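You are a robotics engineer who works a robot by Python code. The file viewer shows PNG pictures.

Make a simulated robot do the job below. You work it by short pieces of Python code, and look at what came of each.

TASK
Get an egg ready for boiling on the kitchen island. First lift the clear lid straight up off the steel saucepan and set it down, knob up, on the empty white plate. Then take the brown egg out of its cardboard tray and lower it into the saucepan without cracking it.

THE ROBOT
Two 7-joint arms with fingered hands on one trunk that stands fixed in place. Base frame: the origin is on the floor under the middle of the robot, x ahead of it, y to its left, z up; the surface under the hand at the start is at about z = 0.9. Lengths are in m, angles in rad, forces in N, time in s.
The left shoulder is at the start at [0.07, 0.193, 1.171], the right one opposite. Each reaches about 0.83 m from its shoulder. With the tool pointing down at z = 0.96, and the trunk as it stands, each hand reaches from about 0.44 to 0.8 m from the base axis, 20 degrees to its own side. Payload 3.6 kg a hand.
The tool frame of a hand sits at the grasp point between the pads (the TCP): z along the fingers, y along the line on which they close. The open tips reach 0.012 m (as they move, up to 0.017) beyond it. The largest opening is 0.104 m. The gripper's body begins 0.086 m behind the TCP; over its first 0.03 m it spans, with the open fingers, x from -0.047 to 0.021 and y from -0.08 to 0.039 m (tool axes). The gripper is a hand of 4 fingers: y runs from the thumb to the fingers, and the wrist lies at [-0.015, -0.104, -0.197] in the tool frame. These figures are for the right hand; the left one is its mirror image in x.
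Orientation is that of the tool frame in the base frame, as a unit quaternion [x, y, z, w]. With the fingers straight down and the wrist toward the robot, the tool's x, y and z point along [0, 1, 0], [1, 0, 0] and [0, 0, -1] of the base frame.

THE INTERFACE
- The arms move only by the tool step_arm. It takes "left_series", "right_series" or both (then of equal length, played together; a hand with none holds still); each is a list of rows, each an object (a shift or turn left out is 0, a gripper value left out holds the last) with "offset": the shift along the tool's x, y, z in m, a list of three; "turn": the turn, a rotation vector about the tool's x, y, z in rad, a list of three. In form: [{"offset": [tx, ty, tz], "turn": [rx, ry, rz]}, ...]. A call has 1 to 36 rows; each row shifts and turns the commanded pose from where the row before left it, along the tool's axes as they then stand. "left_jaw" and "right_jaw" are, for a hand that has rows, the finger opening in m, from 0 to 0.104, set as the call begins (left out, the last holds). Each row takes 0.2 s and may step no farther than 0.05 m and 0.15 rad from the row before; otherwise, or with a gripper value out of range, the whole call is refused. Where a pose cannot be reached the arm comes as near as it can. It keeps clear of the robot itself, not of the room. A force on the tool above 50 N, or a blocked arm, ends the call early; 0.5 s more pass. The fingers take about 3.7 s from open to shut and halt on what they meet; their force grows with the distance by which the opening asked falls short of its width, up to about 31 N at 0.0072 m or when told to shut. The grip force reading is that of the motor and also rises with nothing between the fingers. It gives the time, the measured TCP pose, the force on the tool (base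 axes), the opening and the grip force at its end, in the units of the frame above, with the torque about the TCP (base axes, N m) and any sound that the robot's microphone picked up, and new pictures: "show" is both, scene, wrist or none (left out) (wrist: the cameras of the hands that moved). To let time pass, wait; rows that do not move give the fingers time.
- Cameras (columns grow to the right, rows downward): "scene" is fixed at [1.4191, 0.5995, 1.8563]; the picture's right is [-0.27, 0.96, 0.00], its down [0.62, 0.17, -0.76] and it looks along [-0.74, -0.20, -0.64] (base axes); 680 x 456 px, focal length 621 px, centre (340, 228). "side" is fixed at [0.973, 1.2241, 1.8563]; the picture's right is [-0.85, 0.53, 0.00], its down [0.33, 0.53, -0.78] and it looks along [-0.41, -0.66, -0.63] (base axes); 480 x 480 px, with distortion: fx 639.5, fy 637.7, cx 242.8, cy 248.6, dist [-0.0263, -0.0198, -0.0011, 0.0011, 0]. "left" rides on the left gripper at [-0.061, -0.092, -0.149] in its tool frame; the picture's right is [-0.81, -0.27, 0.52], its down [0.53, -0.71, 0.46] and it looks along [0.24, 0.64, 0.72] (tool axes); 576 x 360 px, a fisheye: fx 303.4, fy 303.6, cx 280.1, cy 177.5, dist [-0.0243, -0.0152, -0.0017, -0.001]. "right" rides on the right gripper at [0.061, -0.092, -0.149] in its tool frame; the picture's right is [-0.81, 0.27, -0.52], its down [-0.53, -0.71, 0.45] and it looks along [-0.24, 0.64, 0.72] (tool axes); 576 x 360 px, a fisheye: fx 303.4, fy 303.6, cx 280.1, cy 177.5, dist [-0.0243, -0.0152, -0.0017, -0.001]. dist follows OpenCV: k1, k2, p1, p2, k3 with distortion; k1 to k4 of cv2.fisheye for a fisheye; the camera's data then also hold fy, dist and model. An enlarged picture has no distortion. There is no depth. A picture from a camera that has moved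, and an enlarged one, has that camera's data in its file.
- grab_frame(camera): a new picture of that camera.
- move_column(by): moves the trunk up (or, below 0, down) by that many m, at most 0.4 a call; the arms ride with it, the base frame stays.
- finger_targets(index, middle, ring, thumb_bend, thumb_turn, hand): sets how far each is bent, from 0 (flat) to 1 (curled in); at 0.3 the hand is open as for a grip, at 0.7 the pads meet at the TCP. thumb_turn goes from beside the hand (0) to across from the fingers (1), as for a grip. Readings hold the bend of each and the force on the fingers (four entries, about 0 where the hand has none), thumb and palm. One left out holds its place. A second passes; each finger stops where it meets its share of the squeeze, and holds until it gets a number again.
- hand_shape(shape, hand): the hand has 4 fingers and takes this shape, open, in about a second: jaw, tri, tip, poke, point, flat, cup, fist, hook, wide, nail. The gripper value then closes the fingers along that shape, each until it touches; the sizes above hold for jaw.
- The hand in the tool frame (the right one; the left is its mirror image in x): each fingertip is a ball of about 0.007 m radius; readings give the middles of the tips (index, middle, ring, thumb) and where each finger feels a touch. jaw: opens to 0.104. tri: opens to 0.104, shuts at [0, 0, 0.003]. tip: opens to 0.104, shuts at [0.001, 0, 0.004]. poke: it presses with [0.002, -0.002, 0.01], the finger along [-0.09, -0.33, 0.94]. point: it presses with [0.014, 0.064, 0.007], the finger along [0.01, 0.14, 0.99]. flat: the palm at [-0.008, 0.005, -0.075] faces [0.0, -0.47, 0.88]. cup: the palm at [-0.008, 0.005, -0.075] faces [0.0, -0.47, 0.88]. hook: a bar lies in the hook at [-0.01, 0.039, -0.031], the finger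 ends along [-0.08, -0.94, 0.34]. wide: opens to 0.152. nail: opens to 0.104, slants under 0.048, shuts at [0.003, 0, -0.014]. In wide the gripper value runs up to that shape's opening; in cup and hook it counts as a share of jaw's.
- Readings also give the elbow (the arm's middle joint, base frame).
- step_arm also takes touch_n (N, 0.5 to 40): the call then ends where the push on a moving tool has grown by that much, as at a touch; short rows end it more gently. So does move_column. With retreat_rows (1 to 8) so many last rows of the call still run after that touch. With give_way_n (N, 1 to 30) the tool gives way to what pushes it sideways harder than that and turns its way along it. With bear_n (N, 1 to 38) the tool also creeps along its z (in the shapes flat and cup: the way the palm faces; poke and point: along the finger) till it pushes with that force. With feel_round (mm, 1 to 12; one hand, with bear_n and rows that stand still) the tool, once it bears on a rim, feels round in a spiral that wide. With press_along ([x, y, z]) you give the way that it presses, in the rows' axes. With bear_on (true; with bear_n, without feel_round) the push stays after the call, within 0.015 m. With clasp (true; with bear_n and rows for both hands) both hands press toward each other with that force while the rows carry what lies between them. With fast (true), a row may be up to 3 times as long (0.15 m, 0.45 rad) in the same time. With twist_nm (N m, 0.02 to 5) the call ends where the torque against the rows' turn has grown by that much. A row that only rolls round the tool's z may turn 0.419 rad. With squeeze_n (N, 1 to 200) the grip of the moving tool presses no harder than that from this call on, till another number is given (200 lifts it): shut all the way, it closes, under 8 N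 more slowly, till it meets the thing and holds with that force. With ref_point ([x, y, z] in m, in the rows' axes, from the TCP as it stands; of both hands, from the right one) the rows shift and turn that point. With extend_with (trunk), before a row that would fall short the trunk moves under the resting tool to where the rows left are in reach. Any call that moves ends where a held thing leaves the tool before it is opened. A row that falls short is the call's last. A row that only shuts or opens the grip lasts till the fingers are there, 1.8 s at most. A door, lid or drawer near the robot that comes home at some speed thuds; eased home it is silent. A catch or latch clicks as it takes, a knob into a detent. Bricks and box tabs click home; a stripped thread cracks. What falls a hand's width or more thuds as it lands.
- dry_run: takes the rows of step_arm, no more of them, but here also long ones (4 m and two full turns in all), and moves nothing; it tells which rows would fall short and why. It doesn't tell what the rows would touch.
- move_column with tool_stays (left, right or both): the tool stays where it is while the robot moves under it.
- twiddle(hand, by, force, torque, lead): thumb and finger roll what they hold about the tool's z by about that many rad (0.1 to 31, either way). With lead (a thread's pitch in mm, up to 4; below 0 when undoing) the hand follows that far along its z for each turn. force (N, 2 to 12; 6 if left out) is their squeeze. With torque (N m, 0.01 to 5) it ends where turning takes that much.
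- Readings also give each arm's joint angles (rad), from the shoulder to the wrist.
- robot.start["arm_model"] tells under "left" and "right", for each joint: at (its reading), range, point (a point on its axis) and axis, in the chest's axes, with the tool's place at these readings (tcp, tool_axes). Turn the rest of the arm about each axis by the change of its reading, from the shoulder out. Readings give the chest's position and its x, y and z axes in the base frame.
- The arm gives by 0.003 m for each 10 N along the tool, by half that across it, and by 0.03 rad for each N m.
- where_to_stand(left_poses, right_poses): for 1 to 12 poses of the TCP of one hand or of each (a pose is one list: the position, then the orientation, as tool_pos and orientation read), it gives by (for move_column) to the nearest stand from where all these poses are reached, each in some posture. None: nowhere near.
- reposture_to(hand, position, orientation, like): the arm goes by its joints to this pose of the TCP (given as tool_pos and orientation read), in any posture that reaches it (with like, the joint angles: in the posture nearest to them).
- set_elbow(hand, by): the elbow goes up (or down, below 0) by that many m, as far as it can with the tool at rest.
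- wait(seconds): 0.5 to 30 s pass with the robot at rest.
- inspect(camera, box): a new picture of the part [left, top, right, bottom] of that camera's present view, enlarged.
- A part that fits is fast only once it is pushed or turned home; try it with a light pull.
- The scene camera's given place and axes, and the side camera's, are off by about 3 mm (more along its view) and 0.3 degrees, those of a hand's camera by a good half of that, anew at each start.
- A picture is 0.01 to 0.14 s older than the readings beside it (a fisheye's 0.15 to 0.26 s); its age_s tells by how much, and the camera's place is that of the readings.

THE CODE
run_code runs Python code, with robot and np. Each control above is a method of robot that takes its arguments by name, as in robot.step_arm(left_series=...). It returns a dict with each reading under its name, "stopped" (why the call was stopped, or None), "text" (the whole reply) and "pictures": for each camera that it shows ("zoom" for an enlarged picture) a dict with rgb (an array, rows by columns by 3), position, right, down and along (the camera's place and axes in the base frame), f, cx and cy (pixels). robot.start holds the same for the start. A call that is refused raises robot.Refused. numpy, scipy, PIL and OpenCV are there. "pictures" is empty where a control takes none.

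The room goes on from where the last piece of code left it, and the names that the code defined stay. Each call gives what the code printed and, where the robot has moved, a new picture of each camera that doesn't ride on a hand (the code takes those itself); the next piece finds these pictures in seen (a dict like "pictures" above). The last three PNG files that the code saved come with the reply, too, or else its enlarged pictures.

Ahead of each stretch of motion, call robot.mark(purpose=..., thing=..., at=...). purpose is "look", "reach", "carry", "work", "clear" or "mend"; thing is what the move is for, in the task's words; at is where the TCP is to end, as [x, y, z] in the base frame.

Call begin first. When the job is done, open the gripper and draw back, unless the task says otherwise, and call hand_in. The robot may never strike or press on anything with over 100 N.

Request:
begin()

```text
The code runs in /workdir/runs/start0.
t: 0.0
left_tool_pos: [0.282, 0.3601, 1.2741]
left_orientation: [0.707, 0.707, 0.001, 0.0]
left_force: [0.0, -0.2, -0.1]
left_wrist_torque: [0.02, -0.03, -0.01]
left_gripper_width: 0.1037
left_grasp_force: 0.0
left_shape: jaw
left_bend: [0.3, 0.3, 0.3, 0.3, 0.97]
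left_finger forces: [0.1, 0.0, 0.1, 0.0, 0.0, 0.0]
left_fingertips: [[-0.0057, 0.0576, 0.0029], [0.0111, 0.0583, 0.0038], [0.0276, 0.06, -0.0001], [0.0005, -0.0596, 0.002]]
left_joint angles: [1.314, 1.885, 0.206, 2.028, 2.03, -1.768, 0.508]
left_elbow: [0.0127, 0.4872, 1.2632]
right_tool_pos: [0.4119, 0.0834, 1.2674]
right_orientation: [0.707, 0.707, 0.001, -0.001]
right_force: [0.1, 1.0, 0.0]
right_wrist_torque: [-0.01, 0.01, 0.0]
right_gripper_width: 0.104
right_grasp_force: 0.1
right_shape: jaw
right_bend: [0.3, 0.3, 0.3, 0.3, 0.97]
right_finger forces: [0.0, 0.0, 0.0, 0.0, 0.1, 0.0]
right_fingertips: [[0.0067, 0.0576, 0.0026], [-0.011, 0.0593, 0.0038], [-0.0283, 0.059, -0.0002], [0.0005, -0.0591, 0.002]]
right_joint angles: [2.676, 0.12, -1.248, 1.609, -1.587, 1.892, -1.658]
right_elbow: [0.3186, -0.2051, 1.3611]
trunk travel left (down, up): [-0.404, 0.132]
chest position: [0.051, 0.0013, 1.181]
chest axes: [[0.8838, 0.0004, -0.4678], [-0.0004, 1.0, 0.0], [0.4678, 0.0002, 0.8838]]
at 0 s; pictures: scene, side
```

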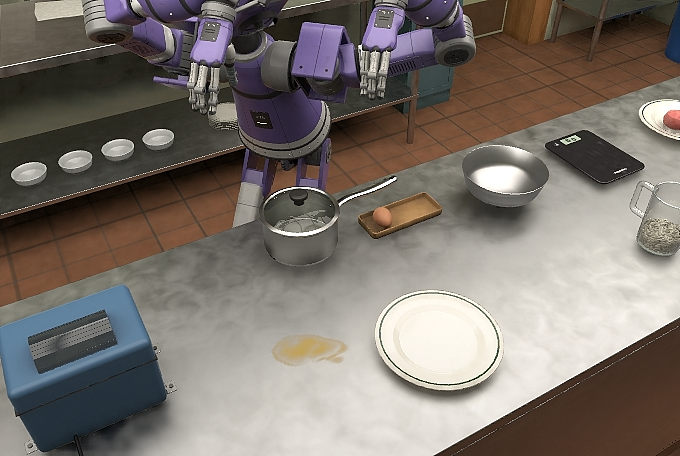

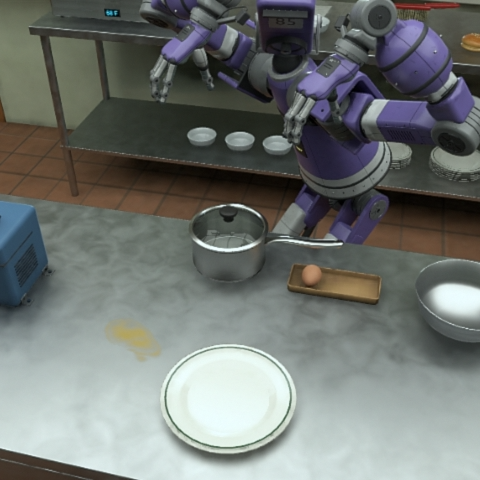

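```python
from PIL import Image
import json
print(robot.start.keys())
print(robot.start['arm_model'])
for k,p in robot.start['pictures'].items():
    print(k,{a:b for a,b in p.items() if a!='rgb'})
z1=robot.inspect(camera='scene',box=[240,160,410,274])['pictures']['zoom']
z2=robot.inspect(camera='side',box=[175,180,295,300])['pictures']['zoom']
for z in (z1,z2): print(z['rgb'].shape,{a:b for a,b in z.items() if a!='rgb'})
```

```text
dict_keys(['stopped', 'text', 't', 'left_tool_pos', 'left_orientation', 'left_force', 'left_wrist_torque', 'left_gripper_width', 'left_grasp_force', 'left_shape', 'left_bend', 'left_finger forces', 'left_fingertips', 'left_joint angles', 'left_elbow', 'right_tool_pos', 'right_orientation', 'right_force', 'right_wrist_torque', 'right_gripper_width', 'right_grasp_force', 'right_shape', 'right_bend', 'right_finger forces', 'right_fingertips', 'right_joint angles', 'right_elbow', 'trunk travel left (down, up)', 'chest position', 'chest axes', 'pictures', 'arm_model'])
{'left': {'at': [1.31458, 1.88496, 0.20612, 2.0286, 2.03052, -1.76889, 0.50789], 'range': [[-1.15192, 2.96706], [-0.40143, 2.56563], [-2.56563, 2.56563], [0.03491, 2.51327], [-2.86234, 2.86234], [-2.00713, 2.00713], [-3.00197, 3.00197]], 'point': [[0.02, 0.1246, 0.0], [0.02, 0.1926, 0.0], [-0.008, 0.2816, 0.0073], [-0.0715, 0.4875, 0.0535], [-0.0615, 0.4676, 0.1475], [-0.0251, 0.3741, 0.3157], [0.0247, 0.3742, 0.2924]], 'axis': [[0.0, -1.0, 0.0], [0.2533, 0.0, 0.9674], [0.2989, -0.9511, -0.0783], [0.9524, 0.3024, -0.0378], [-0.1856, 0.4771, -0.859], [-0.206, -0.8737, -0.4408], [-0.9055, -0.0006, 0.4244]], 'slides': [False, False, False, False, False, False, False], 'tcp': [0.1595, 0.3593, 0.1903], 'tool_axes': [[-0.0005, 1.0, 0.0004], [0.8839, 0.0002, 0.4677], [0.4677, 0.0006, -0.8839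]]}, 'right': {'at': [2.67629, 0.1199, -1.24774, 1.60832, -1.58633, 1.89124, -1.65859], 'range': [[-1.15192, 2.96706], [-0.40143, 2.56563], [-2.56563, 2.56563], [0.03491, 2.51327], [-2.86234, 2.86234], [-2.00713, 2.00713], [-3.00197, 3.00197]], 'point': [[0.02, -0.1246, 0.0], [0.02, -0.1926, 0.0], [0.0617, -0.2038, 0.083], [0.1522, -0.2025, 0.2839], [0.1419, -0.1178, 0.3294], [0.093, 0.0673, 0.3706], [0.1428, 0.0673, 0.3473]], 'axis': [[0.0, -1.0, 0.0], [0.8937, 0.0, -0.4486], [0.4454, -0.1196, 0.8873], [-0.8645, -0.3152, 0.3915], [-0.2495, 0.9453, 0.2103], [-0.4229, 0.089, -0.9018], [0.9054, 0.0002, -0.4246]], 'slides': [False, False, False, False, False, False, False], 'tcp': [0.2776, 0.0824, 0.2451], 'tool_axes': [[0.0004, 1.0, 0.0012], [0.884, -0.0009, 0.4676], [0.4676, 0.0009, -0.884]]}}
scene {'position': array([1.4191, 0.5995, 1.8563]), 'right': array([-0.2656,  0.9641,  0.    ]), 'down': array([ 0.6214,  0.1712, -0.7645]), 'along': array([-0.737 , -0.2031, -0.6446]), 'f': 620.9, 'cx': 340.0, 'cy': 228.0, 'age_s': 0.112}
right {'position': array([0.3201, 0.1445, 1.4157]), 'right': array([ 0.2749, -0.8103,  0.5175]), 'down': array([-0.7138, -0.5326, -0.4547]), 'along': array([ 0.6441, -0.2444, -0.7248]), 'f': 303.4, 'cx': 280.1, 'cy': 177.5, 'fy': 303.6, 'dist': array([-0.0243, -0.0152, -0.0017, -0.001 ]), 'model': 'fisheye', 'age_s': 0.234}
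left {'position': array([0.1898, 0.2983, 1.4213]), 'right': array([-0.2745, -0.8105, -0.5176]), 'down': array([-0.7128,  0.5327, -0.4562]), 'along': array([ 0.6454,  0.2437, -0.7239]), 'f': 303.4, 'cx': 280.1, 'cy': 177.5, 'fy': 303.6, 'dist': array([-0.0243, -0.0152, -0.0017, -0.001 ]), 'model': 'fisheye', 'age_s': 0.215}
side {'position': array([0.973 , 1.2241, 1.8563]), 'right': array([-0.8511,  0.525 ,  0.    ]), 'down': array([ 0.3296,  0.5343, -0.7784]), 'along': array([-0.4087, -0.6625, -0.6278]), 'f': 639.5, 'cx': 242.8, 'cy': 248.6, 'fy': 637.7, 'dist': array([-0.0263, -0.0198, -0.0011,  0.0011,  0.    ]), 'model': 'radial', 'age_s': 0.109}
(456, 680, 3) {'position': array([1.4191, 0.5995, 1.8563]), 'right': array([-0.2656,  0.9641,  0.    ]), 'down': array([ 0.6214,  0.1712, -0.7645]), 'along': array([-0.737 , -0.2031, -0.6446]), 'f': 2483.5, 'cx': 400.0, 'cy': 272.0, 'age_s': 0.112}
(480, 480, 3) {'position': array([0.973 , 1.2241, 1.8563]), 'right': array([-0.8511,  0.525 ,  0.    ]), 'down': array([ 0.3296,  0.5343, -0.7784]), 'along': array([-0.4087, -0.6625, -0.6278]), 'f': 2549.2, 'cx': 271.1, 'cy': 274.1, 'age_s': 0.109}
at 0 s; pictures: 002_zoom.png, 003_zoom.png
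```

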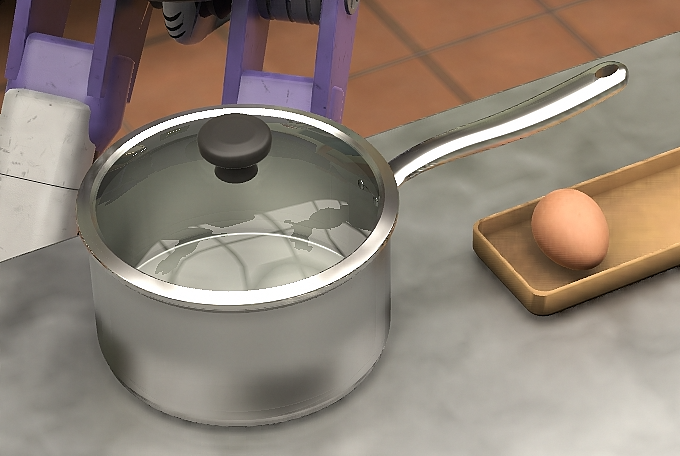

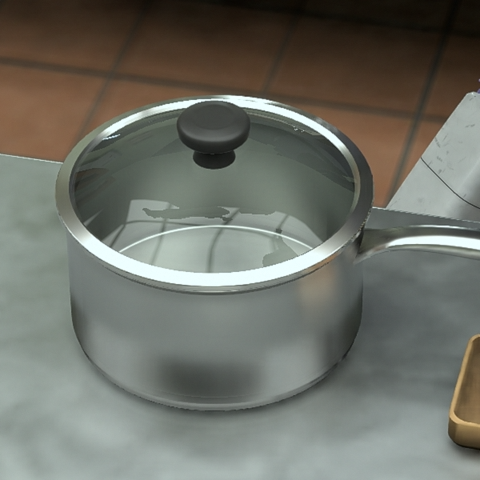

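```python
Z={}
Z['pot_sc']=z1;Z['pot_si']=z2
def insp(name,cam,box):
    z=robot.inspect(camera=cam,box=box)['pictures']['zoom'];Z[name]=z;return z
insp('knob_sc','scene',[270,178,330,218])
insp('knob_si','side',[208,195,248,235])
insp('egg_sc','scene',[350,180,455,250])
insp('egg_si','side',[280,230,390,340])
def cat(names,fn):
    ims=[Z[n]['rgb'] for n in names]
    H=max(i.shape[0] for i in ims)
    Image.fromarray(np.hstack([np.pad(i,((0,H-i.shape[0]),(0,0),(0,0))) for i in ims]).astype(np.uint8)).save(fn)
cat(['knob_sc','knob_si'],'a.png');cat(['egg_sc','egg_si'],'b.png')
Z['l0']=robot.start['pictures']['left'];Z['r0']=robot.start['pictures']['right']
cat(['l0','r0'],'c.png')
```

```text
at 0 s; pictures: a.png, b.png, c.png
```

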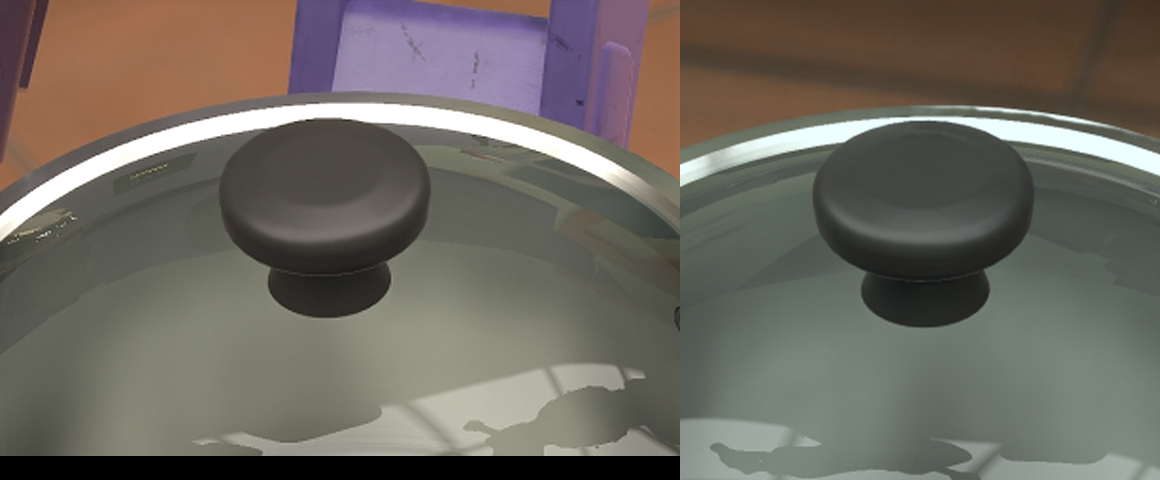

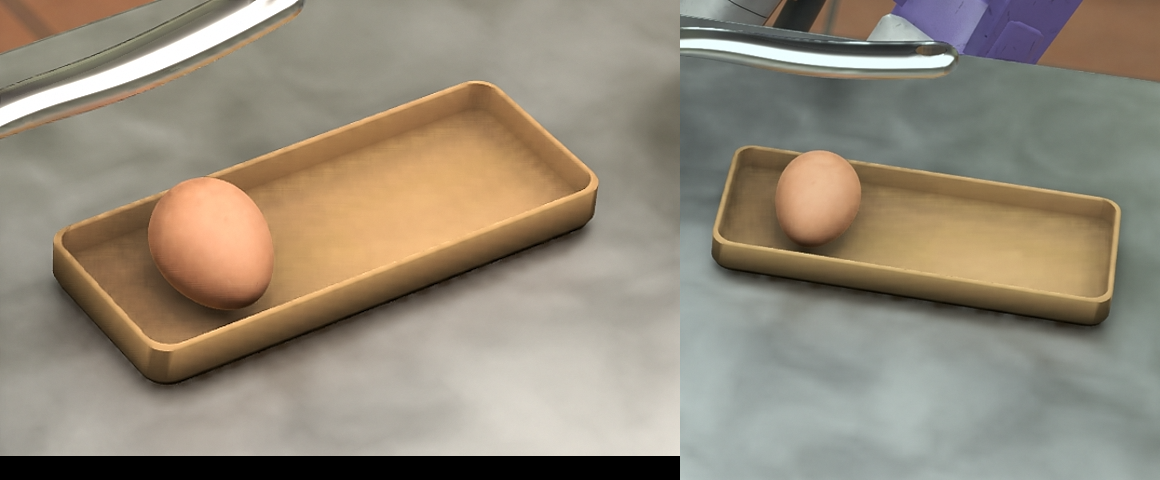

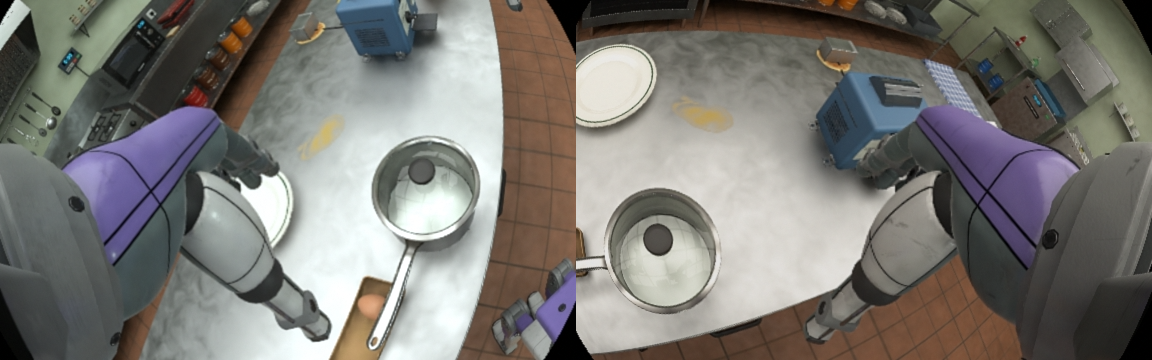

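```python
import cv2
from scipy.spatial.transform import Rotation as R
from scipy.optimize import least_squares
def ray(p,uv):
    u,v=uv; fy=p.get('fy',p['f'])
    K=np.array([[p['f'],0,p['cx']],[0,fy,p['cy']],[0,0,1.]])
    m=p.get('model')
    pt=np.array([[[u,v]]],float)
    if m=='fisheye': x,y=cv2.fisheye.undistortPoints(pt,K,np.array(p['dist'],float))[0,0]
    elif m=='radial': x,y=cv2.undistortPoints(pt,K,np.array(p['dist'],float))[0,0]
    else: x,y=(u-p['cx'])/p['f'],(v-p['cy'])/fy
    d=x*np.array(p['right'])+y*np.array(p['down'])+np.array(p['along'])
    return np.array(p['position']),d/np.linalg.norm(d)
def proj(p,P):
    P=np.atleast_2d(np.array(P,float))-np.array(p['position'])
    c=np.stack([P@np.array(p['right']),P@np.array(p['down']),P@np.array(p['along'])],1)
    fy=p.get('fy',p['f']);K=np.array([[p['f'],0,p['cx']],[0,fy,p['cy']],[0,0,1.]])
    m=p.get('model')
    if m=='fisheye': return cv2.fisheye.projectPoints(c[:,None,:],np.zeros(3),np.zeros(3),K,np.array(p['dist'],float))[0][:,0]
    if m=='radial': return cv2.projectPoints(c[:,None,:],np.zeros(3),np.zeros(3),K,np.array(p['dist'],float))[0][:,0]
    return np.stack([p['cx']+p['f']*c[:,0]/c[:,2],p['cy']+fy*c[:,1]/c[:,2]],1)
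def tri(*obs):
    A=np.zeros((3,3));b=np.zeros(3);rs=[]
    for p,uv in obs:
        o,d=ray(p,uv);M=np.eye(3)-np.outer(d,d);A+=M;b+=M@o;rs.append((o,M))
    X=np.linalg.solve(A,b)
    return X,[round(float(np.linalg.norm(M@(X-o))),4) for o,M in rs]
def onz(p,uv,z):
    o,d=ray(p,uv);return o+d*(z-o[2])/d[2]
np.set_printoptions(precision=4,suppress=True)
print('knob top',tri((Z['knob_sc'],(323,165)),(Z['knob_si'],(923-680,163))))
print('knob mid',tri((Z['knob_sc'],(325,197)),(Z['knob_si'],(923-680,200))))
print('knob mid4',tri((Z['knob_sc'],(325,197)),(Z['knob_si'],(923-680,200)),(Z['l0'],(421.5,171)),(Z['r0'],(658-576,239))))
print('knob base',tri((Z['knob_sc'],(329,281)),(Z['knob_si'],(925-680,290))))
for n,w in (('knob_sc',212),('knob_si',222)): print(n, w/Z[n]['f']*np.linalg.norm(Z[n]['position']-np.array([0.42,0.24,1.03])))
for n,w in (('knob_sc',124),('knob_si',129)): print(n, w/Z[n]['f']*np.linalg.norm(Z[n]['position']-np.array([0.42,0.24,1.03])))
print('egg',tri((Z['egg_sc'],(211,243)),(Z['egg_si'],(818-680,197))))
for a,b in (((56,236),(741,147)),((158,349),(715,240)),((598,182),(1107,300)),((476,82),(1118,200))):
    print('tray',tri((Z['egg_sc'],a),(Z['egg_si'],(b[0]-680,b[1]))))
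print('tray bottom',tri((Z['egg_sc'],(162,384)),(Z['egg_si'],(716-680,265))))
insp('pl_sc','scene',[355,280,525,394]);insp('pl_si','side',[150,320,310,480]);cat(['pl_sc','pl_si'],'a.png')
insp('l1','left',[320,120,512,360]);insp('r1','right',[0,170,192,330]);cat(['l1','r1'],'b.png')
print(Z['l1']['rgb'].shape,Z['r1']['rgb'].shape)
```

```text
knob top (array([0.3926, 0.2225, 1.0381]), [0.0009, 0.0009])
knob mid (array([0.3927, 0.2227, 1.0302]), [0.0012, 0.0012])
knob mid4 (array([0.3966, 0.2263, 1.034 ]), [0.0025, 0.0018, 0.0011, 0.0004])
knob base (array([0.3925, 0.2225, 1.0094]), [0.0012, 0.0012])
knob_sc 0.040535136030150735
knob_si 0.04055269575046081
knob_sc 0.02370923050820137
knob_si 0.02356440428742993
egg (array([0.2786, 0.3914, 0.9151]), [0.0008, 0.0008])
tray (array([0.2862, 0.3343, 0.9115]), [0.0013, 0.0013])
tray (array([0.3382, 0.3854, 0.9102]), [0.0017, 0.0017])
tray (array([0.1992, 0.5242, 0.9107]), [0.0013, 0.0013])
tray (array([0.1427, 0.4682, 0.9071]), [0.0003, 0.0003])
tray bottom (array([0.3382, 0.3874, 0.8942]), [0.0014, 0.0014])
(576, 576, 3) (576, 576, 3)
at 0 s; pictures: a.png, b.png
```

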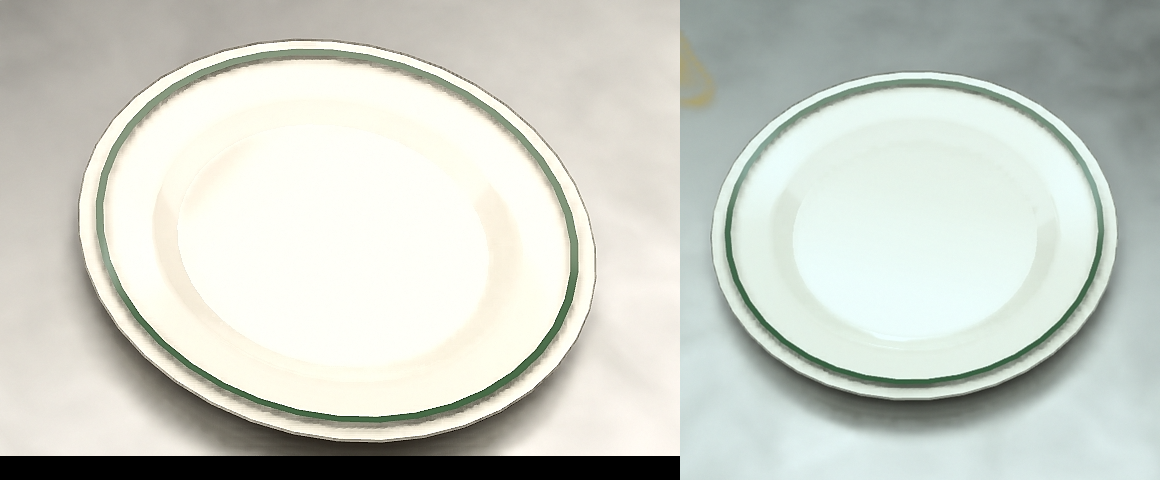

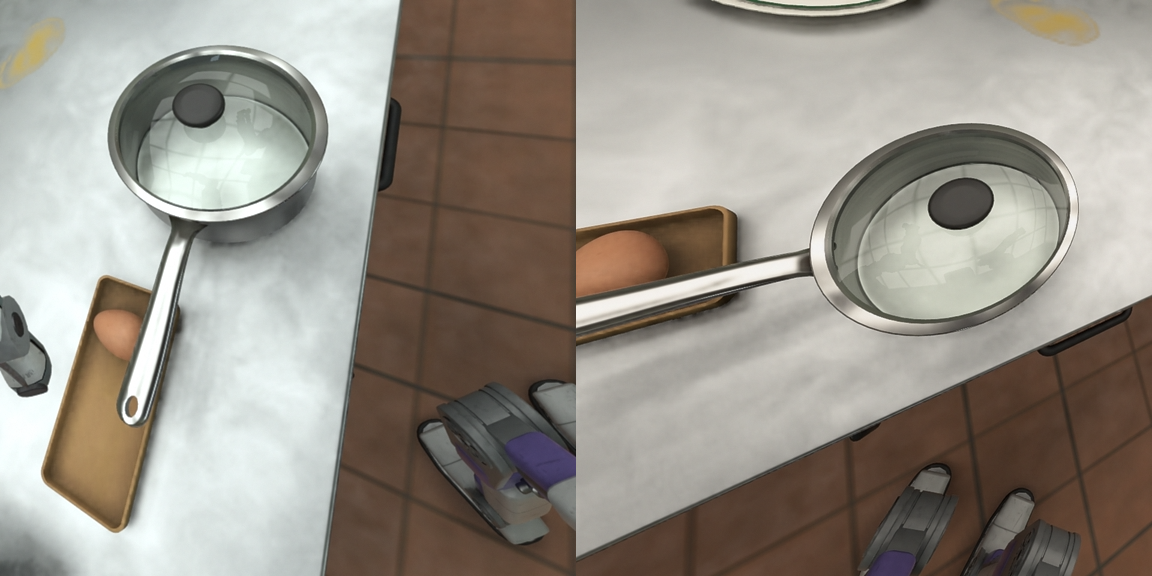

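```python
def fitcircle(obs,x0,fixz=None):
    def res(x):
        z=x[2] if fixz is None else fixz
        r=[]
        for p,pts in obs:
            for uv in pts:
                P=onz(p,uv,z);r.append(np.hypot(P[0]-x[0],P[1]-x[1])-x[3])
        return r
    s=least_squares(res,x0);return s.x,np.abs(s.fun).max()
sh=lambda pts,d:[(u-d,v) for u,v in pts]
print('plate',fitcircle([(Z['pl_sc'],[(79,215),(305,39),(596,265),(370,442),(130,100),(528,127),(180,383),(540,385)][:4]),(Z['pl_si'],sh([(712,235),(915,71),(1117,235),(915,400)],680))],[0.7,0.55,0.92,0.12]))
print('plate well',fitcircle([(Z['pl_sc'],[(177,225),(490,255),(345,368)]),(Z['pl_si'],sh([(793,238),(1037,238),(915,341)],680))],[0.7,0.55,0.92,0.12]))
print('plate well top',fitcircle([(Z['pl_sc'],[(153,222),(517,255),(350,381)]),(Z['pl_si'],sh([(771,236),(1060,236),(915,116)],680))],[0.7,0.55,0.92,0.12]))
obs_rim=[(Z['pot_sc'],[(77,207),(238,104),(399,200),(240,307)]),(Z['pot_si'],[(55,192),(214,95),(373,190),(214,287)])]
print('lid rim',fitcircle(obs_rim,[0.4,0.22,1,0.09]))
obs_rim2=[(Z['l1'],[(108,138),(220,45),(328,125),(212,222)]),(Z['r1'],sh([(810,248),(970,123),(1079,205),(920,335)],576))]
print('lid rim hand',fitcircle(obs_rim2,[0.4,0.22,1,0.09]))
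print('lid rim all',fitcircle(obs_rim+obs_rim2,[0.4,0.22,1,0.09]))
print('knob hands',tri((Z['l1'],(198.5,105)),(Z['r1'],(961-576,203.5))))
print('handle hole',tri((Z['l1'],(132,406)),(Z['pot_sc'],(606,70))))
print('handle root',tri((Z['l1'],(186,226)),(Z['r1'],(808-576,262)),(Z['pot_sc'],(395,170))))
print('egg',tri((Z['egg_sc'],(211,243)),(Z['egg_si'],(818-680,197)),(Z['l1'],(121,334))))
print('tray c',tri((Z['egg_sc'],(158,349)),(Z['egg_si'],(715-680,240)),(Z['l1'],(103,277))))
print('tray c',tri((Z['egg_sc'],(598,182)),(Z['egg_si'],(1107-680,300)),(Z['l1'],(42,481))))
print('tray c',tri((Z['egg_sc'],(476,82)),(Z['egg_si'],(1118-680,200)),(Z['l1'],(121,531))))
for p,uv in ((Z['pot_sc'],(240,427)),(Z['pot_si'],(214,411))):
    for z in (0.89,0.895,0.9): 
        P=onz(p,uv,z);print(z,np.hypot(P[0]-0.393,P[1]-0.223))
```

```text
plate (array([0.6043, 0.5758, 0.9109, 0.1253]), np.float64(0.0016610442061416597))
plate well (array([0.6045, 0.5759, 0.8979, 0.0763]), np.float64(0.0017869071011293453))
plate well top (array([0.6039, 0.5753, 0.9057, 0.0889]), np.float64(0.0007933101837715034))
lid rim (array([0.3926, 0.2231, 0.9887, 0.0904]), np.float64(0.0026276311257667634))
lid rim hand (array([0.3966, 0.2261, 0.9907, 0.0902]), np.float64(0.000979694062363895))
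lid rim all (array([0.3959, 0.2258, 0.9918, 0.0901]), np.float64(0.002748879368683385))
knob hands (array([0.3952, 0.2265, 1.0351]), [0.0007, 0.0007])
handle hole (array([0.2235, 0.3981, 0.9966]), [0.001, 0.001])
handle root (array([0.3281, 0.2924, 0.9776]), [0.0023, 0.0016, 0.0033])
egg (array([0.2844, 0.3955, 0.921 ]), [0.0032, 0.0019, 0.0018])
tray c (array([0.3415, 0.388 , 0.9139]), [0.0027, 0.0018, 0.0013])
tray c (array([0.2032, 0.5262, 0.9145]), [0.0023, 0.0017, 0.001])
tray c (array([0.1519, 0.4717, 0.9144]), [0.0027, 0.0035, 0.0022])
0.89 0.07837714412673513
0.895 0.0836114362948705
0.9 0.08884773633653445
0.89 0.08185364425455274
0.895 0.08741393771258538
0.9 0.09297459506079975
at 0 s; pictures: none, as the robot has not moved
```

```python
e1=insp('e_sc','scene',[361,203,403,231]);e2=insp('e_si','side',[295,259,327,291])
def eggmask(p):
    im=p['rgb'].astype(np.uint8);hsv=cv2.cvtColor(cv2.GaussianBlur(im,(5,5),0),cv2.COLOR_RGB2HSV)
    return hsv
for p in (e1,e2):
    h=eggmask(p);H,W=h.shape[:2];print(h[H//2,::30,0],h[::30,W//2,0])
cat(['e_sc','e_si'],'a.png')
R0=R.from_matrix(np.array([[0,1,0],[1,0,0],[0,0,-1.]]).T)
def Ryaw(deg): return R.from_euler('z',deg,degrees=True)*R0
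def rows_from(p,Rr,poses):
    rows=[]
    for q,Q in poses:
        rows.append({'offset':[float(v) for v in Rr.inv().apply(np.array(q)-p)],'turn':[float(v) for v in (Rr.inv()*Q).as_rotvec()]})
        p,Rr=np.array(q,float),Q
    return rows
S=robot.start
def pose(s,h='left'): return np.array(s[h+'_tool_pos'],float),R.from_quat(s[h+'_orientation'])
p,Q=pose(S)
for yk,yp in ((0,0),(-20,-20),(-30,0),(-45,-10),(-45,-45)):
    ps=[((0.395,0.2255,1.10),Ryaw(yk)),((0.395,0.2255,1.033),Ryaw(yk)),((0.395,0.2255,1.10),Ryaw(yk)),((0.606,0.578,1.03),Ryaw(yp)),((0.606,0.578,0.95),Ryaw(yp)),((0.606,0.578,1.03),Ryaw(yp)),((0.29,0.40,1.05),Ryaw(-45)),((0.281,0.394,0.922),Ryaw(-45)),((0.281,0.394,1.06),Ryaw(-45)),((0.39,0.22,1.06),Ryaw(-45)),((0.39,0.22,0.925),Ryaw(-45))]
    print(yk,yp,robot.dry_run(left_series=rows_from(p,Q,ps))['text'])
```

```text
[14 14 14 14 14 15 15 11 11 12 11 11 11 12 12 12 11 16 16 16 17 17 17] [23 23 25 12 13 13 13 12 11 11 11 11 11 14 15 15]
[17 18 16 16 13 13 13 14 14 14 13 13 13 14 17 18] [75 73 75 13 14 14 14 14 14 13 13 13 13 12 18 19]
0 0 left hand would fall short: row 2 (row 2: joint 4 at its end (1 is at the shoulder); short by 0.032 m and 0.0 rad; another posture of the arm reaches the last pose; with extend_with the robot looks for a place from which the rows are in reach)
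left fingertips at the last pose, as now bent (base frame): [[0.426, 0.174, 0.922], [0.439, 0.185, 0.921], [0.452, 0.196, 0.925], [0.348, 0.261, 0.923]]
-20 -20 left hand would fall short: row 4, 5, 6 (row 4: the arm is stretched; short by 0.025 m and 0.0 rad; another posture of the arm reaches the last pose; with extend_with the robot looks for a place from which the rows are in reach)
left fingertips at the last pose, as now bent (base frame): [[0.426, 0.174, 0.922], [0.439, 0.185, 0.921], [0.452, 0.196, 0.925], [0.348, 0.261, 0.923]]
-30 0 every row is in reach
left fingertips at the last pose, as now bent (base frame): [[0.426, 0.174, 0.922], [0.439, 0.185, 0.921], [0.452, 0.196, 0.925], [0.348, 0.261, 0.923]]
-45 -10 left hand would fall short: row 4, 6 (row 4: the arm is stretched; short by 0.007 m and 0.017 rad; another posture of the arm reaches the last pose; with extend_with the robot looks for a place from which the rows are in reach)
left fingertips at the last pose, as now bent (base frame): [[0.426, 0.174, 0.922], [0.439, 0.185, 0.921], [0.452, 0.196, 0.925], [0.348, 0.261, 0.923]]
-45 -45 left hand would fall short: row 4, 5, 6, 7 (row 4: the arm is stretched; short by 0.074 m and 0.0 rad; another posture of the arm reaches the last pose; with extend_with the robot looks for a place from which the rows are in reach)
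left fingertips at the last pose, as now bent (base frame): [[0.426, 0.174, 0.922], [0.439, 0.185, 0.921], [0.452, 0.196, 0.925], [0.348, 0.261, 0.923]]
at 0 s; pictures: scene, side, a.png
```

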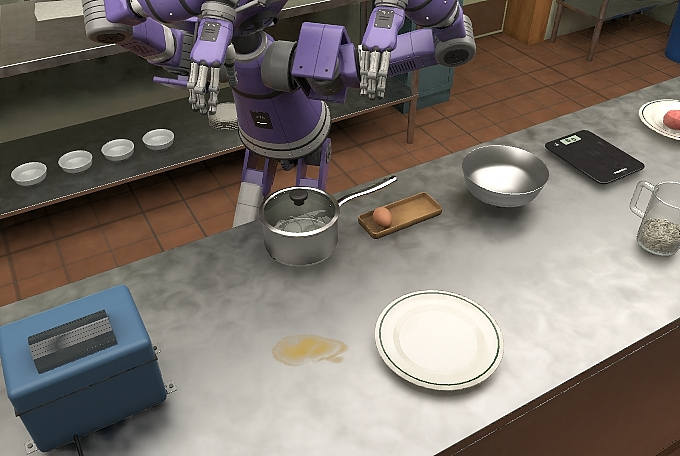

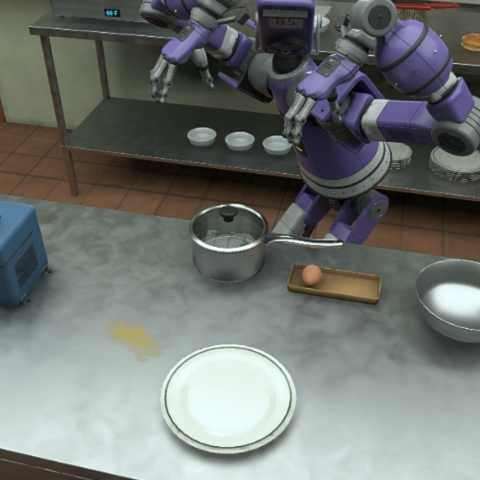

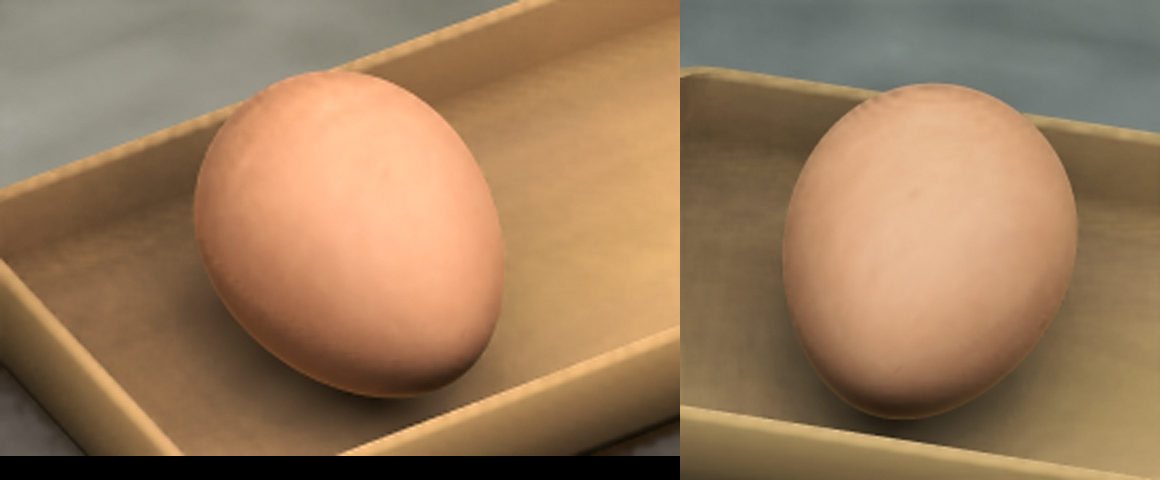

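```python
o1=[(194,215),(208,150),(245,102),(290,77),(335,70),(400,85),(455,130),(490,195),(504,280),(492,345),(450,387),(395,398),(330,384),(265,345),(215,285)]
o2=sh([(783,260),(793,190),(825,135),(875,96),(930,83),(990,94),(1040,130),(1070,180),(1078,230),(1062,300),(1020,362),(965,405),(905,419),(850,404),(805,355)],680)
def eggres(x,obs):
    c=x[:3];a,b,k,yaw,pit=x[3:8]
    ax=np.array([np.cos(yaw)*np.cos(pit),np.sin(yaw)*np.cos(pit),np.sin(pit)])
    r=[]
    for p,pts in obs:
        for uv in pts:
            o,d=ray(p,uv);t0=(c-o)@d;P=o+np.outer(t0+np.linspace(-.02,.02,401),d)-c
            s=P@ax;rr=np.linalg.norm(P-np.outer(s,ax),axis=1)
            r.append((np.sqrt((s/a)**2+(rr/(b*(1-k*s/a)))**2).min()-1)*b)
    return np.array(r)
s=least_squares(eggres,[0.2786,0.3914,0.915,0.028,0.021,0.1,0.78,0],args=([(e1,o1),(e2,o2)],),x_scale=[.01]*5+[1]*3)
print(s.x,np.degrees(s.x[6:]),np.abs(s.fun).max())
print('bowl',fitcircle([(S['pictures']['scene'],[(462,166),(500,145),(549,175),(512,195)]),(S['pictures']['side'],[(415,287),(460,259),(470,328)])],[0.1,0.7,0.97,0.1]))
for yk,yp in ((-30,10),(-30,20),(-35,15),(-40,20),(-25,20)):
    ps=[((0.395,0.2255,1.10),Ryaw(yk)),((0.395,0.2255,1.033),Ryaw(yk)),((0.395,0.2255,1.11),Ryaw(yk)),((0.606,0.578,1.05),Ryaw(yp)),((0.606,0.578,0.95),Ryaw(yp)),((0.606,0.578,1.05),Ryaw(yp)),((0.29,0.40,1.05),Ryaw(-45)),((0.281,0.394,0.922),Ryaw(-45)),((0.281,0.394,1.06),Ryaw(-45)),((0.39,0.22,1.06),Ryaw(-45)),((0.39,0.22,0.925),Ryaw(-45))]
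    d=robot.dry_run(left_series=rows_from(p if False else pose(S)[0],Q,ps));print(yk,yp,d['text'])
print(d.keys())
```

```text
[ 0.281   0.3935  0.9156  0.0289  0.0211  0.1376  0.7072 -0.0966] [40.5217 -5.5344] 0.001143877318984839
bowl (array([0.0868, 0.656 , 0.9782, 0.106 ]), np.float64(0.0023453371797838435))
-30 10 every row is in reach
left fingertips at the last pose, as now bent (base frame): [[0.426, 0.174, 0.922], [0.439, 0.185, 0.921], [0.452, 0.196, 0.925], [0.348, 0.261, 0.923]]
-30 20 every row is in reach
left fingertips at the last pose, as now bent (base frame): [[0.426, 0.174, 0.922], [0.439, 0.185, 0.921], [0.452, 0.196, 0.925], [0.348, 0.261, 0.923]]
-35 15 every row is in reach
left fingertips at the last pose, as now bent (base frame): [[0.426, 0.174, 0.922], [0.439, 0.185, 0.921], [0.452, 0.196, 0.925], [0.348, 0.261, 0.923]]
-40 20 every row is in reach
left fingertips at the last pose, as now bent (base frame): [[0.426, 0.174, 0.922], [0.439, 0.185, 0.921], [0.452, 0.196, 0.925], [0.348, 0.261, 0.923]]
-25 20 every row is in reach
left fingertips at the last pose, as now bent (base frame): [[0.426, 0.174, 0.922], [0.439, 0.185, 0.921], [0.452, 0.196, 0.925], [0.348, 0.261, 0.923]]
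dict_keys(['stopped', 'text', 'every row is in reach', 'left fingertips at the last pose, as now bent (base frame)', 'pictures'])
at 0 s; pictures: scene, side
```

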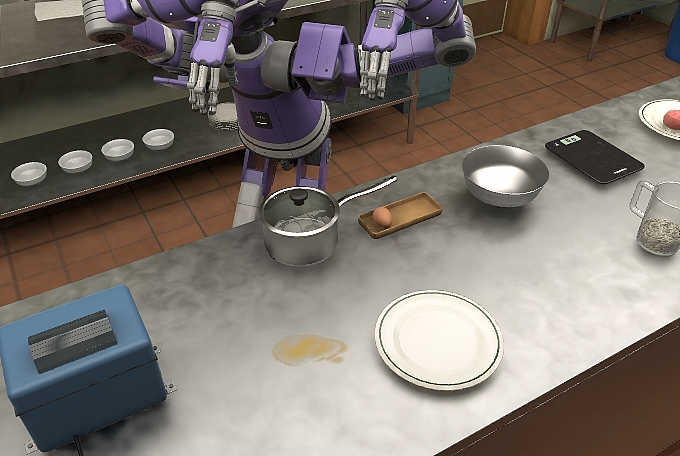

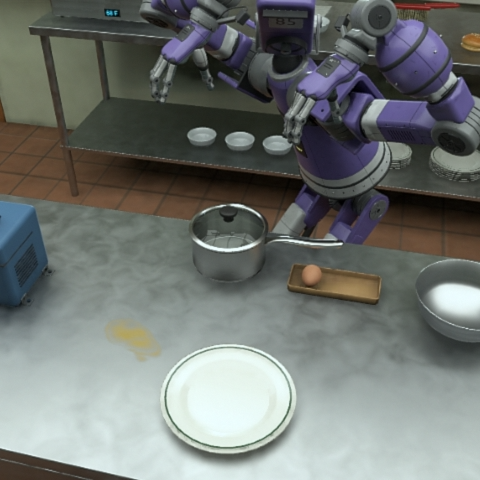

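```python
from scipy.spatial.transform import Slerp
from scipy.interpolate import BSpline
cur=S
def curve(p0,Q0,ctrl,Q1,n,rot=(0,1)):
    C=np.array([p0]+[np.array(c,float) for c in ctrl]);k=min(2,len(C)-1)
    t=np.r_[[0]*k,np.linspace(0,1,len(C)-k+1),[1]*k]
    P=BSpline(t,C,k)(np.linspace(0,1,800));L=np.r_[0,np.cumsum(np.linalg.norm(np.diff(P,axis=0),axis=1))]
    sl=Slerp([0,1],R.concatenate([Q0,Q1]));out=[]
    for i in range(1,n+1):
        s=0.5-0.5*np.cos(np.pi*i/n)
        q=np.array([np.interp(s*L[-1],L,P[:,j]) for j in range(3)])
        u=np.clip((s-rot[0])/(rot[1]-rot[0]),0,1)
        if rot!=(0,1): u=u*u*(3-2*u)
        out.append((q,sl(u)))
    return out
def plan(ctrl,Q1,n,rot=(0,1)):
    p0,Q0=pose(cur);ps=curve(p0,Q0,ctrl,Q1,n,rot);rows=rows_from(p0,Q0,ps)
    print('max step',max(np.linalg.norm(r['offset']) for r in rows),max(np.linalg.norm(r['turn']) for r in rows))
    return rows
def rep(r):
    global cur;cur=r
    print('stopped:',r['stopped']);print('\n'.join(l for l in r['text'].split('\n') if not l.startswith('right_') and not l.startswith('chest axes')))
knob=np.array([0.395,0.2255,1.033])
rows=plan([(0.385,0.24,1.17),(0.395,0.2255,1.08)],Ryaw(-30),12)
d=robot.dry_run(left_series=rows);print(d['text'])
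if 'every row is in reach' in d['text']:
    robot.mark(purpose='reach',thing='clear lid',at=[0.395,0.2255,1.08])
    r=robot.hand_shape(shape='tri',hand='left')
    rep(robot.step_arm(left_series=rows,left_jaw=0.068))
    Z['l2']=robot.grab_frame(camera='left')['pictures']['left']
    Image.fromarray(Z['l2']['rgb']).resize((1152,720),Image.LANCZOS).save('a.png')
    insp('k_sc','scene',[230,110,400,224]);insp('k_si','side',[170,120,290,240]);cat(['k_sc','k_si'],'b.png')
```

```text
max step 0.034674461513806064 0.06775915066536738
every row is in reach
left fingertips at the last pose, as now bent (base frame): [[0.442, 0.19, 1.077], [0.451, 0.204, 1.076], [0.461, 0.219, 1.08], [0.344, 0.254, 1.078]]
stopped: None
t: 3.7
left_tool_pos: [0.394, 0.226, 1.08]
left_orientation: [0.866, 0.501, -0.003, 0.001]
left_force: [-0.6, 0.1, -0.2]
left_wrist_torque: [-0.01, -0.01, -0.01]
left_gripper_width: 0.0684
left_grasp_force: 0.1
left_shape: tri
left_bend: [0.44, 0.44, 0.95, 0.44, 0.99]
left_finger forces: [0.0, 0.1, 0.0, 0.1, 0.0, 0.0]
left_fingertips: [[-0.0087, 0.0409, 0.0039], [0.0091, 0.0414, 0.0043], [0.0247, -0.0069, -0.0546], [0.0001, -0.042, 0.002]]
left_joint angles: [0.489, 1.904, 0.274, 2.367, 1.768, -0.906, 0.394]
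left_elbow: [0.0983, 0.4851, 1.2814]
left joints allow a turn about the tool's z of: [3.316, -1.745]
trunk travel left (down, up): [-0.404, 0.132]
chest position: [0.051, 0.0013, 1.181]
at 4 s; pictures: scene, side, a.png, b.png
```

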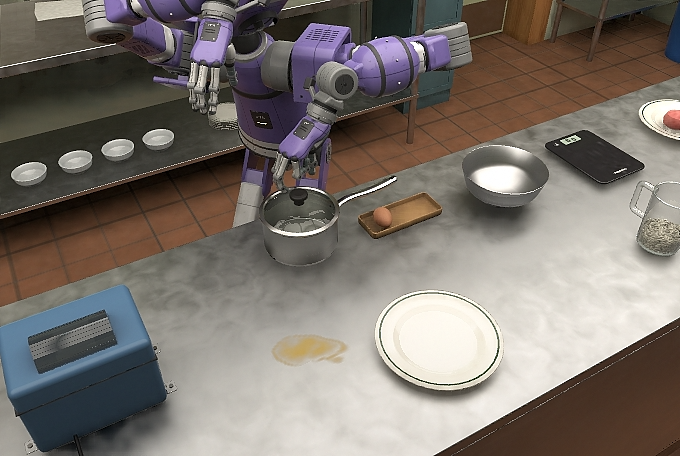

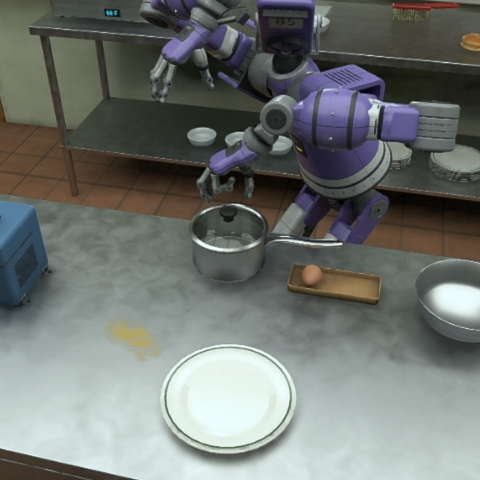

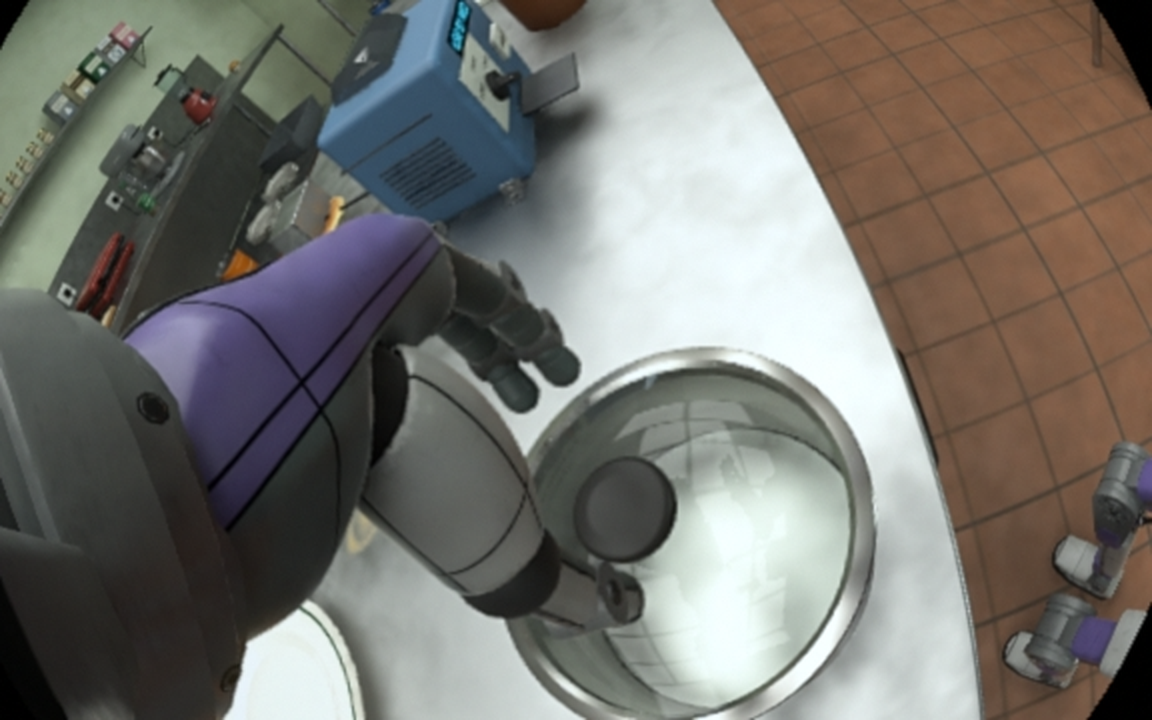

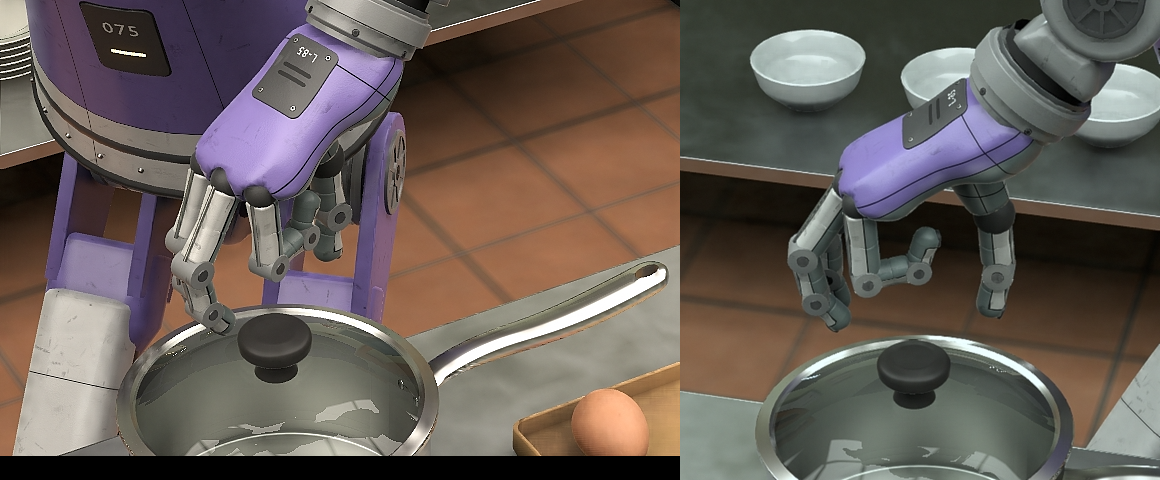

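```python
print(tri((Z['l2'],(625.5/2,510/2)),(Z['l1'],(198.5,105)),(Z['r1'],(961-576,203.5))))
for z in (1.03,1.033,1.036): print(onz(Z['l2'],(625.5/2,510/2),z))
print('rim',fitcircle([(Z['l2'],[(705/2,346/2),(876/2,530/2),(830/2,402/2),(815/2,670/2),(590/2,383/2),(550/2,690/2)])]+obs_rim2,[0.4,0.22,1,0.09]))
def tips(s):
    p,Q=pose(s);return p+Q.apply(np.array(s['left_fingertips']))
T=tips(cur);print(T)
def draw(p,pts,rad,scale=1):
    im=cv2.resize(np.ascontiguousarray(p['rgb'].astype(np.uint8)),None,fx=scale,fy=scale,interpolation=cv2.INTER_CUBIC)
    for P,uv in zip(np.atleast_2d(pts),proj(p,pts)):
        rr=rad*p['f']/np.linalg.norm(P-p['position'])*scale
        cv2.circle(im,(int(round(uv[0]*scale)),int(round(uv[1]*scale))),max(1,int(round(rr))),(255,0,0),1)
    return im
a=insp('t_sc','scene',[265,160,335,207]);b=insp('t_si','side',[192,165,262,235])
Image.fromarray(np.hstack([np.pad(draw(a,T,0.007),((0,24),(0,0),(0,0))),draw(b,T,0.007)])).save('a.png')
Image.fromarray(draw(Z['l2'],T,0.007,2)).save('b.png')
```

```text
(array([0.3952, 0.2267, 1.0339]), [0.0008, 0.0011, 0.0005])
[0.3966 0.2272 1.03  ]
[0.3949 0.227  1.033 ]
[0.3932 0.2269 1.036 ]
rim (array([0.3971, 0.2263, 0.9895, 0.0902]), np.float64(0.0011812697131284855))
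[[0.4251 0.1981 1.0761]
 [0.4344 0.2132 1.0756]
 [0.4006 0.2511 1.1345]
 [0.3576 0.247  1.0781]]
at 4 s; pictures: a.png, b.png
```

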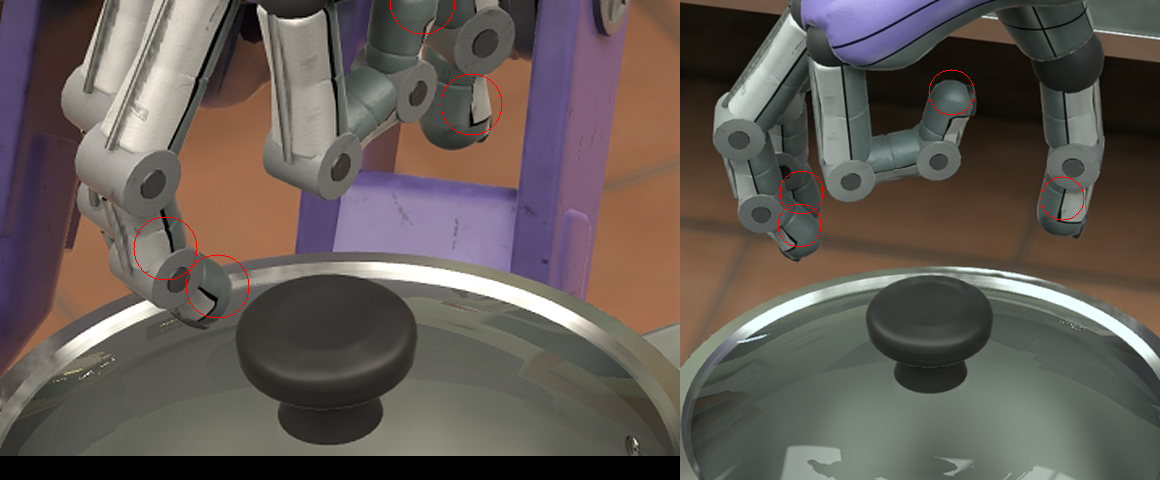

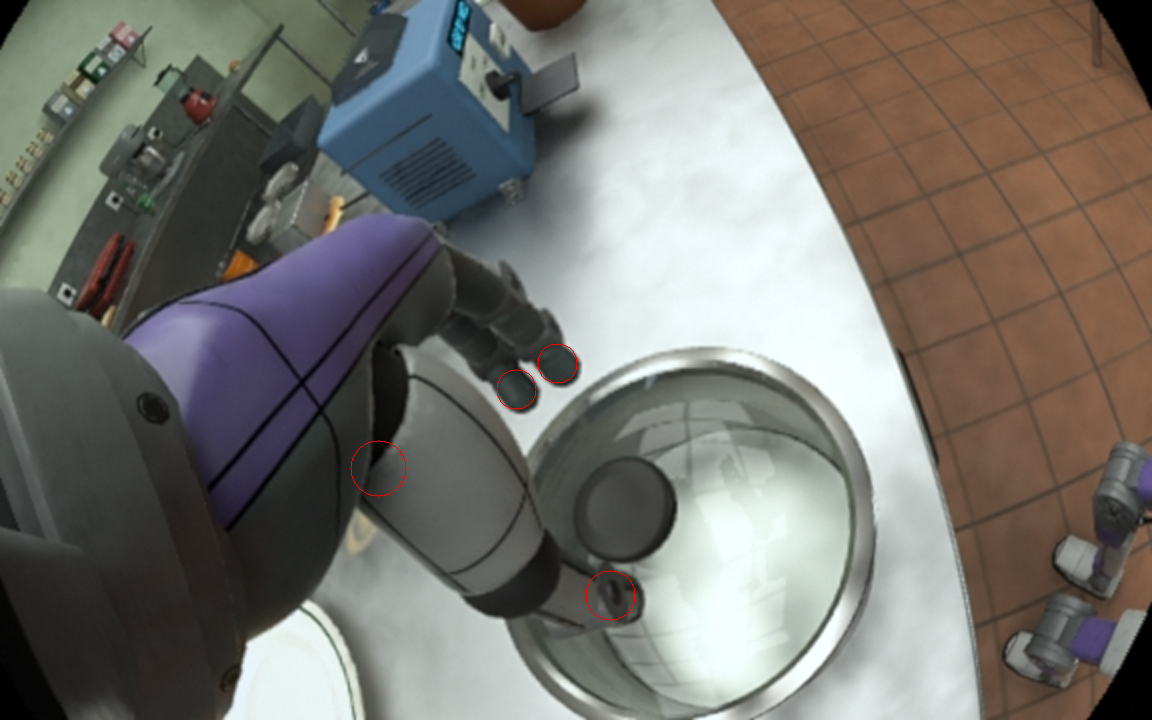

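```python
g=[0.3957,0.2267,1.031]
robot.mark(purpose='reach',thing='clear lid',at=g)
rep(robot.step_arm(left_series=plan([g],Ryaw(-30),6),left_jaw=0.056))
still=lambda n:[{'offset':[0,0,0],'turn':[0,0,0]} for _ in range(n)]
if cur['stopped'] is None:
    rep(robot.step_arm(left_series=still(2),left_jaw=0.0,squeeze_n=15))
def look(bs,bi):
    Z['l']=robot.grab_frame(camera='left')['pictures']['left']
    Image.fromarray(Z['l']['rgb']).resize((1152,720),Image.LANCZOS).save('a.png')
    insp('k_sc','scene',bs);insp('k_si','side',bi);cat(['k_sc','k_si'],'b.png')
look([240,160,360,240],[180,165,280,265])
```

```text
max step 0.012258619416557573 0.0016402586418733127
stopped: None
t: 5.5
left_tool_pos: [0.3959, 0.2255, 1.0319]
left_orientation: [0.868, 0.497, 0.004, -0.002]
left_force: [-0.4, 0.0, 0.0]
left_wrist_torque: [-0.03, -0.02, 0.0]
left_gripper_width: 0.0553
left_grasp_force: 0.1
left_shape: tri
left_bend: [0.48, 0.48, 0.95, 0.48, 1.0]
left_finger forces: [0.0, 0.1, 0.0, 0.0, 0.0, 0.1]
left_fingertips: [[-0.0088, 0.0349, 0.0041], [0.009, 0.0342, 0.004], [0.0247, -0.0069, -0.0546], [-0.0006, -0.0356, 0.003]]
left_joint angles: [0.403, 1.869, 0.19, 2.414, 1.567, -0.82, 0.459]
left_elbow: [0.1033, 0.4874, 1.2675]
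left joints allow a turn about the tool's z of: [3.665, -0.349]
trunk travel left (down, up): [-0.404, 0.132]
chest position: [0.051, 0.0012, 1.181]
stopped: None
t: 7.6
left_tool_pos: [0.3969, 0.2248, 1.0318]
left_orientation: [0.868, 0.497, 0.002, 0.0]
left_force: [-0.9, -0.1, 1.2]
left_mean force: [-0.38, -0.07, -0.03]
left_wrist_torque: [-0.12, 0.03, 0.0]
left_gripper_width: 0.0257
left_grasp_force: 15.1
left_shape: tri
left_bend: [0.61, 0.62, 0.99, 0.59, 1.0]
left_finger forces: [12.5, 6.0, 0.1, 0.0, 13.7, 0.0]
left_fingertips: [[-0.0094, 0.0197, 0.0038], [0.0095, 0.0177, 0.0042], [0.0252, -0.0066, -0.0611], [-0.0005, -0.0224, 0.0031]]
left_touch: [[-0.008, 0.0186, 0.0036], [0.0082, 0.0169, -0.0014], -, [-0.0006, -0.0185, -0.0032]]
left_joint angles: [0.403, 1.868, 0.19, 2.416, 1.564, -0.819, 0.461]
left_elbow: [0.1033, 0.4874, 1.2675]
left joints allow a turn about the tool's z of: [3.665, -0.349]
trunk travel left (down, up): [-0.404, 0.132]
chest position: [0.0509, 0.0013, 1.181]
at 8 s; pictures: scene, side, a.png, b.png
```

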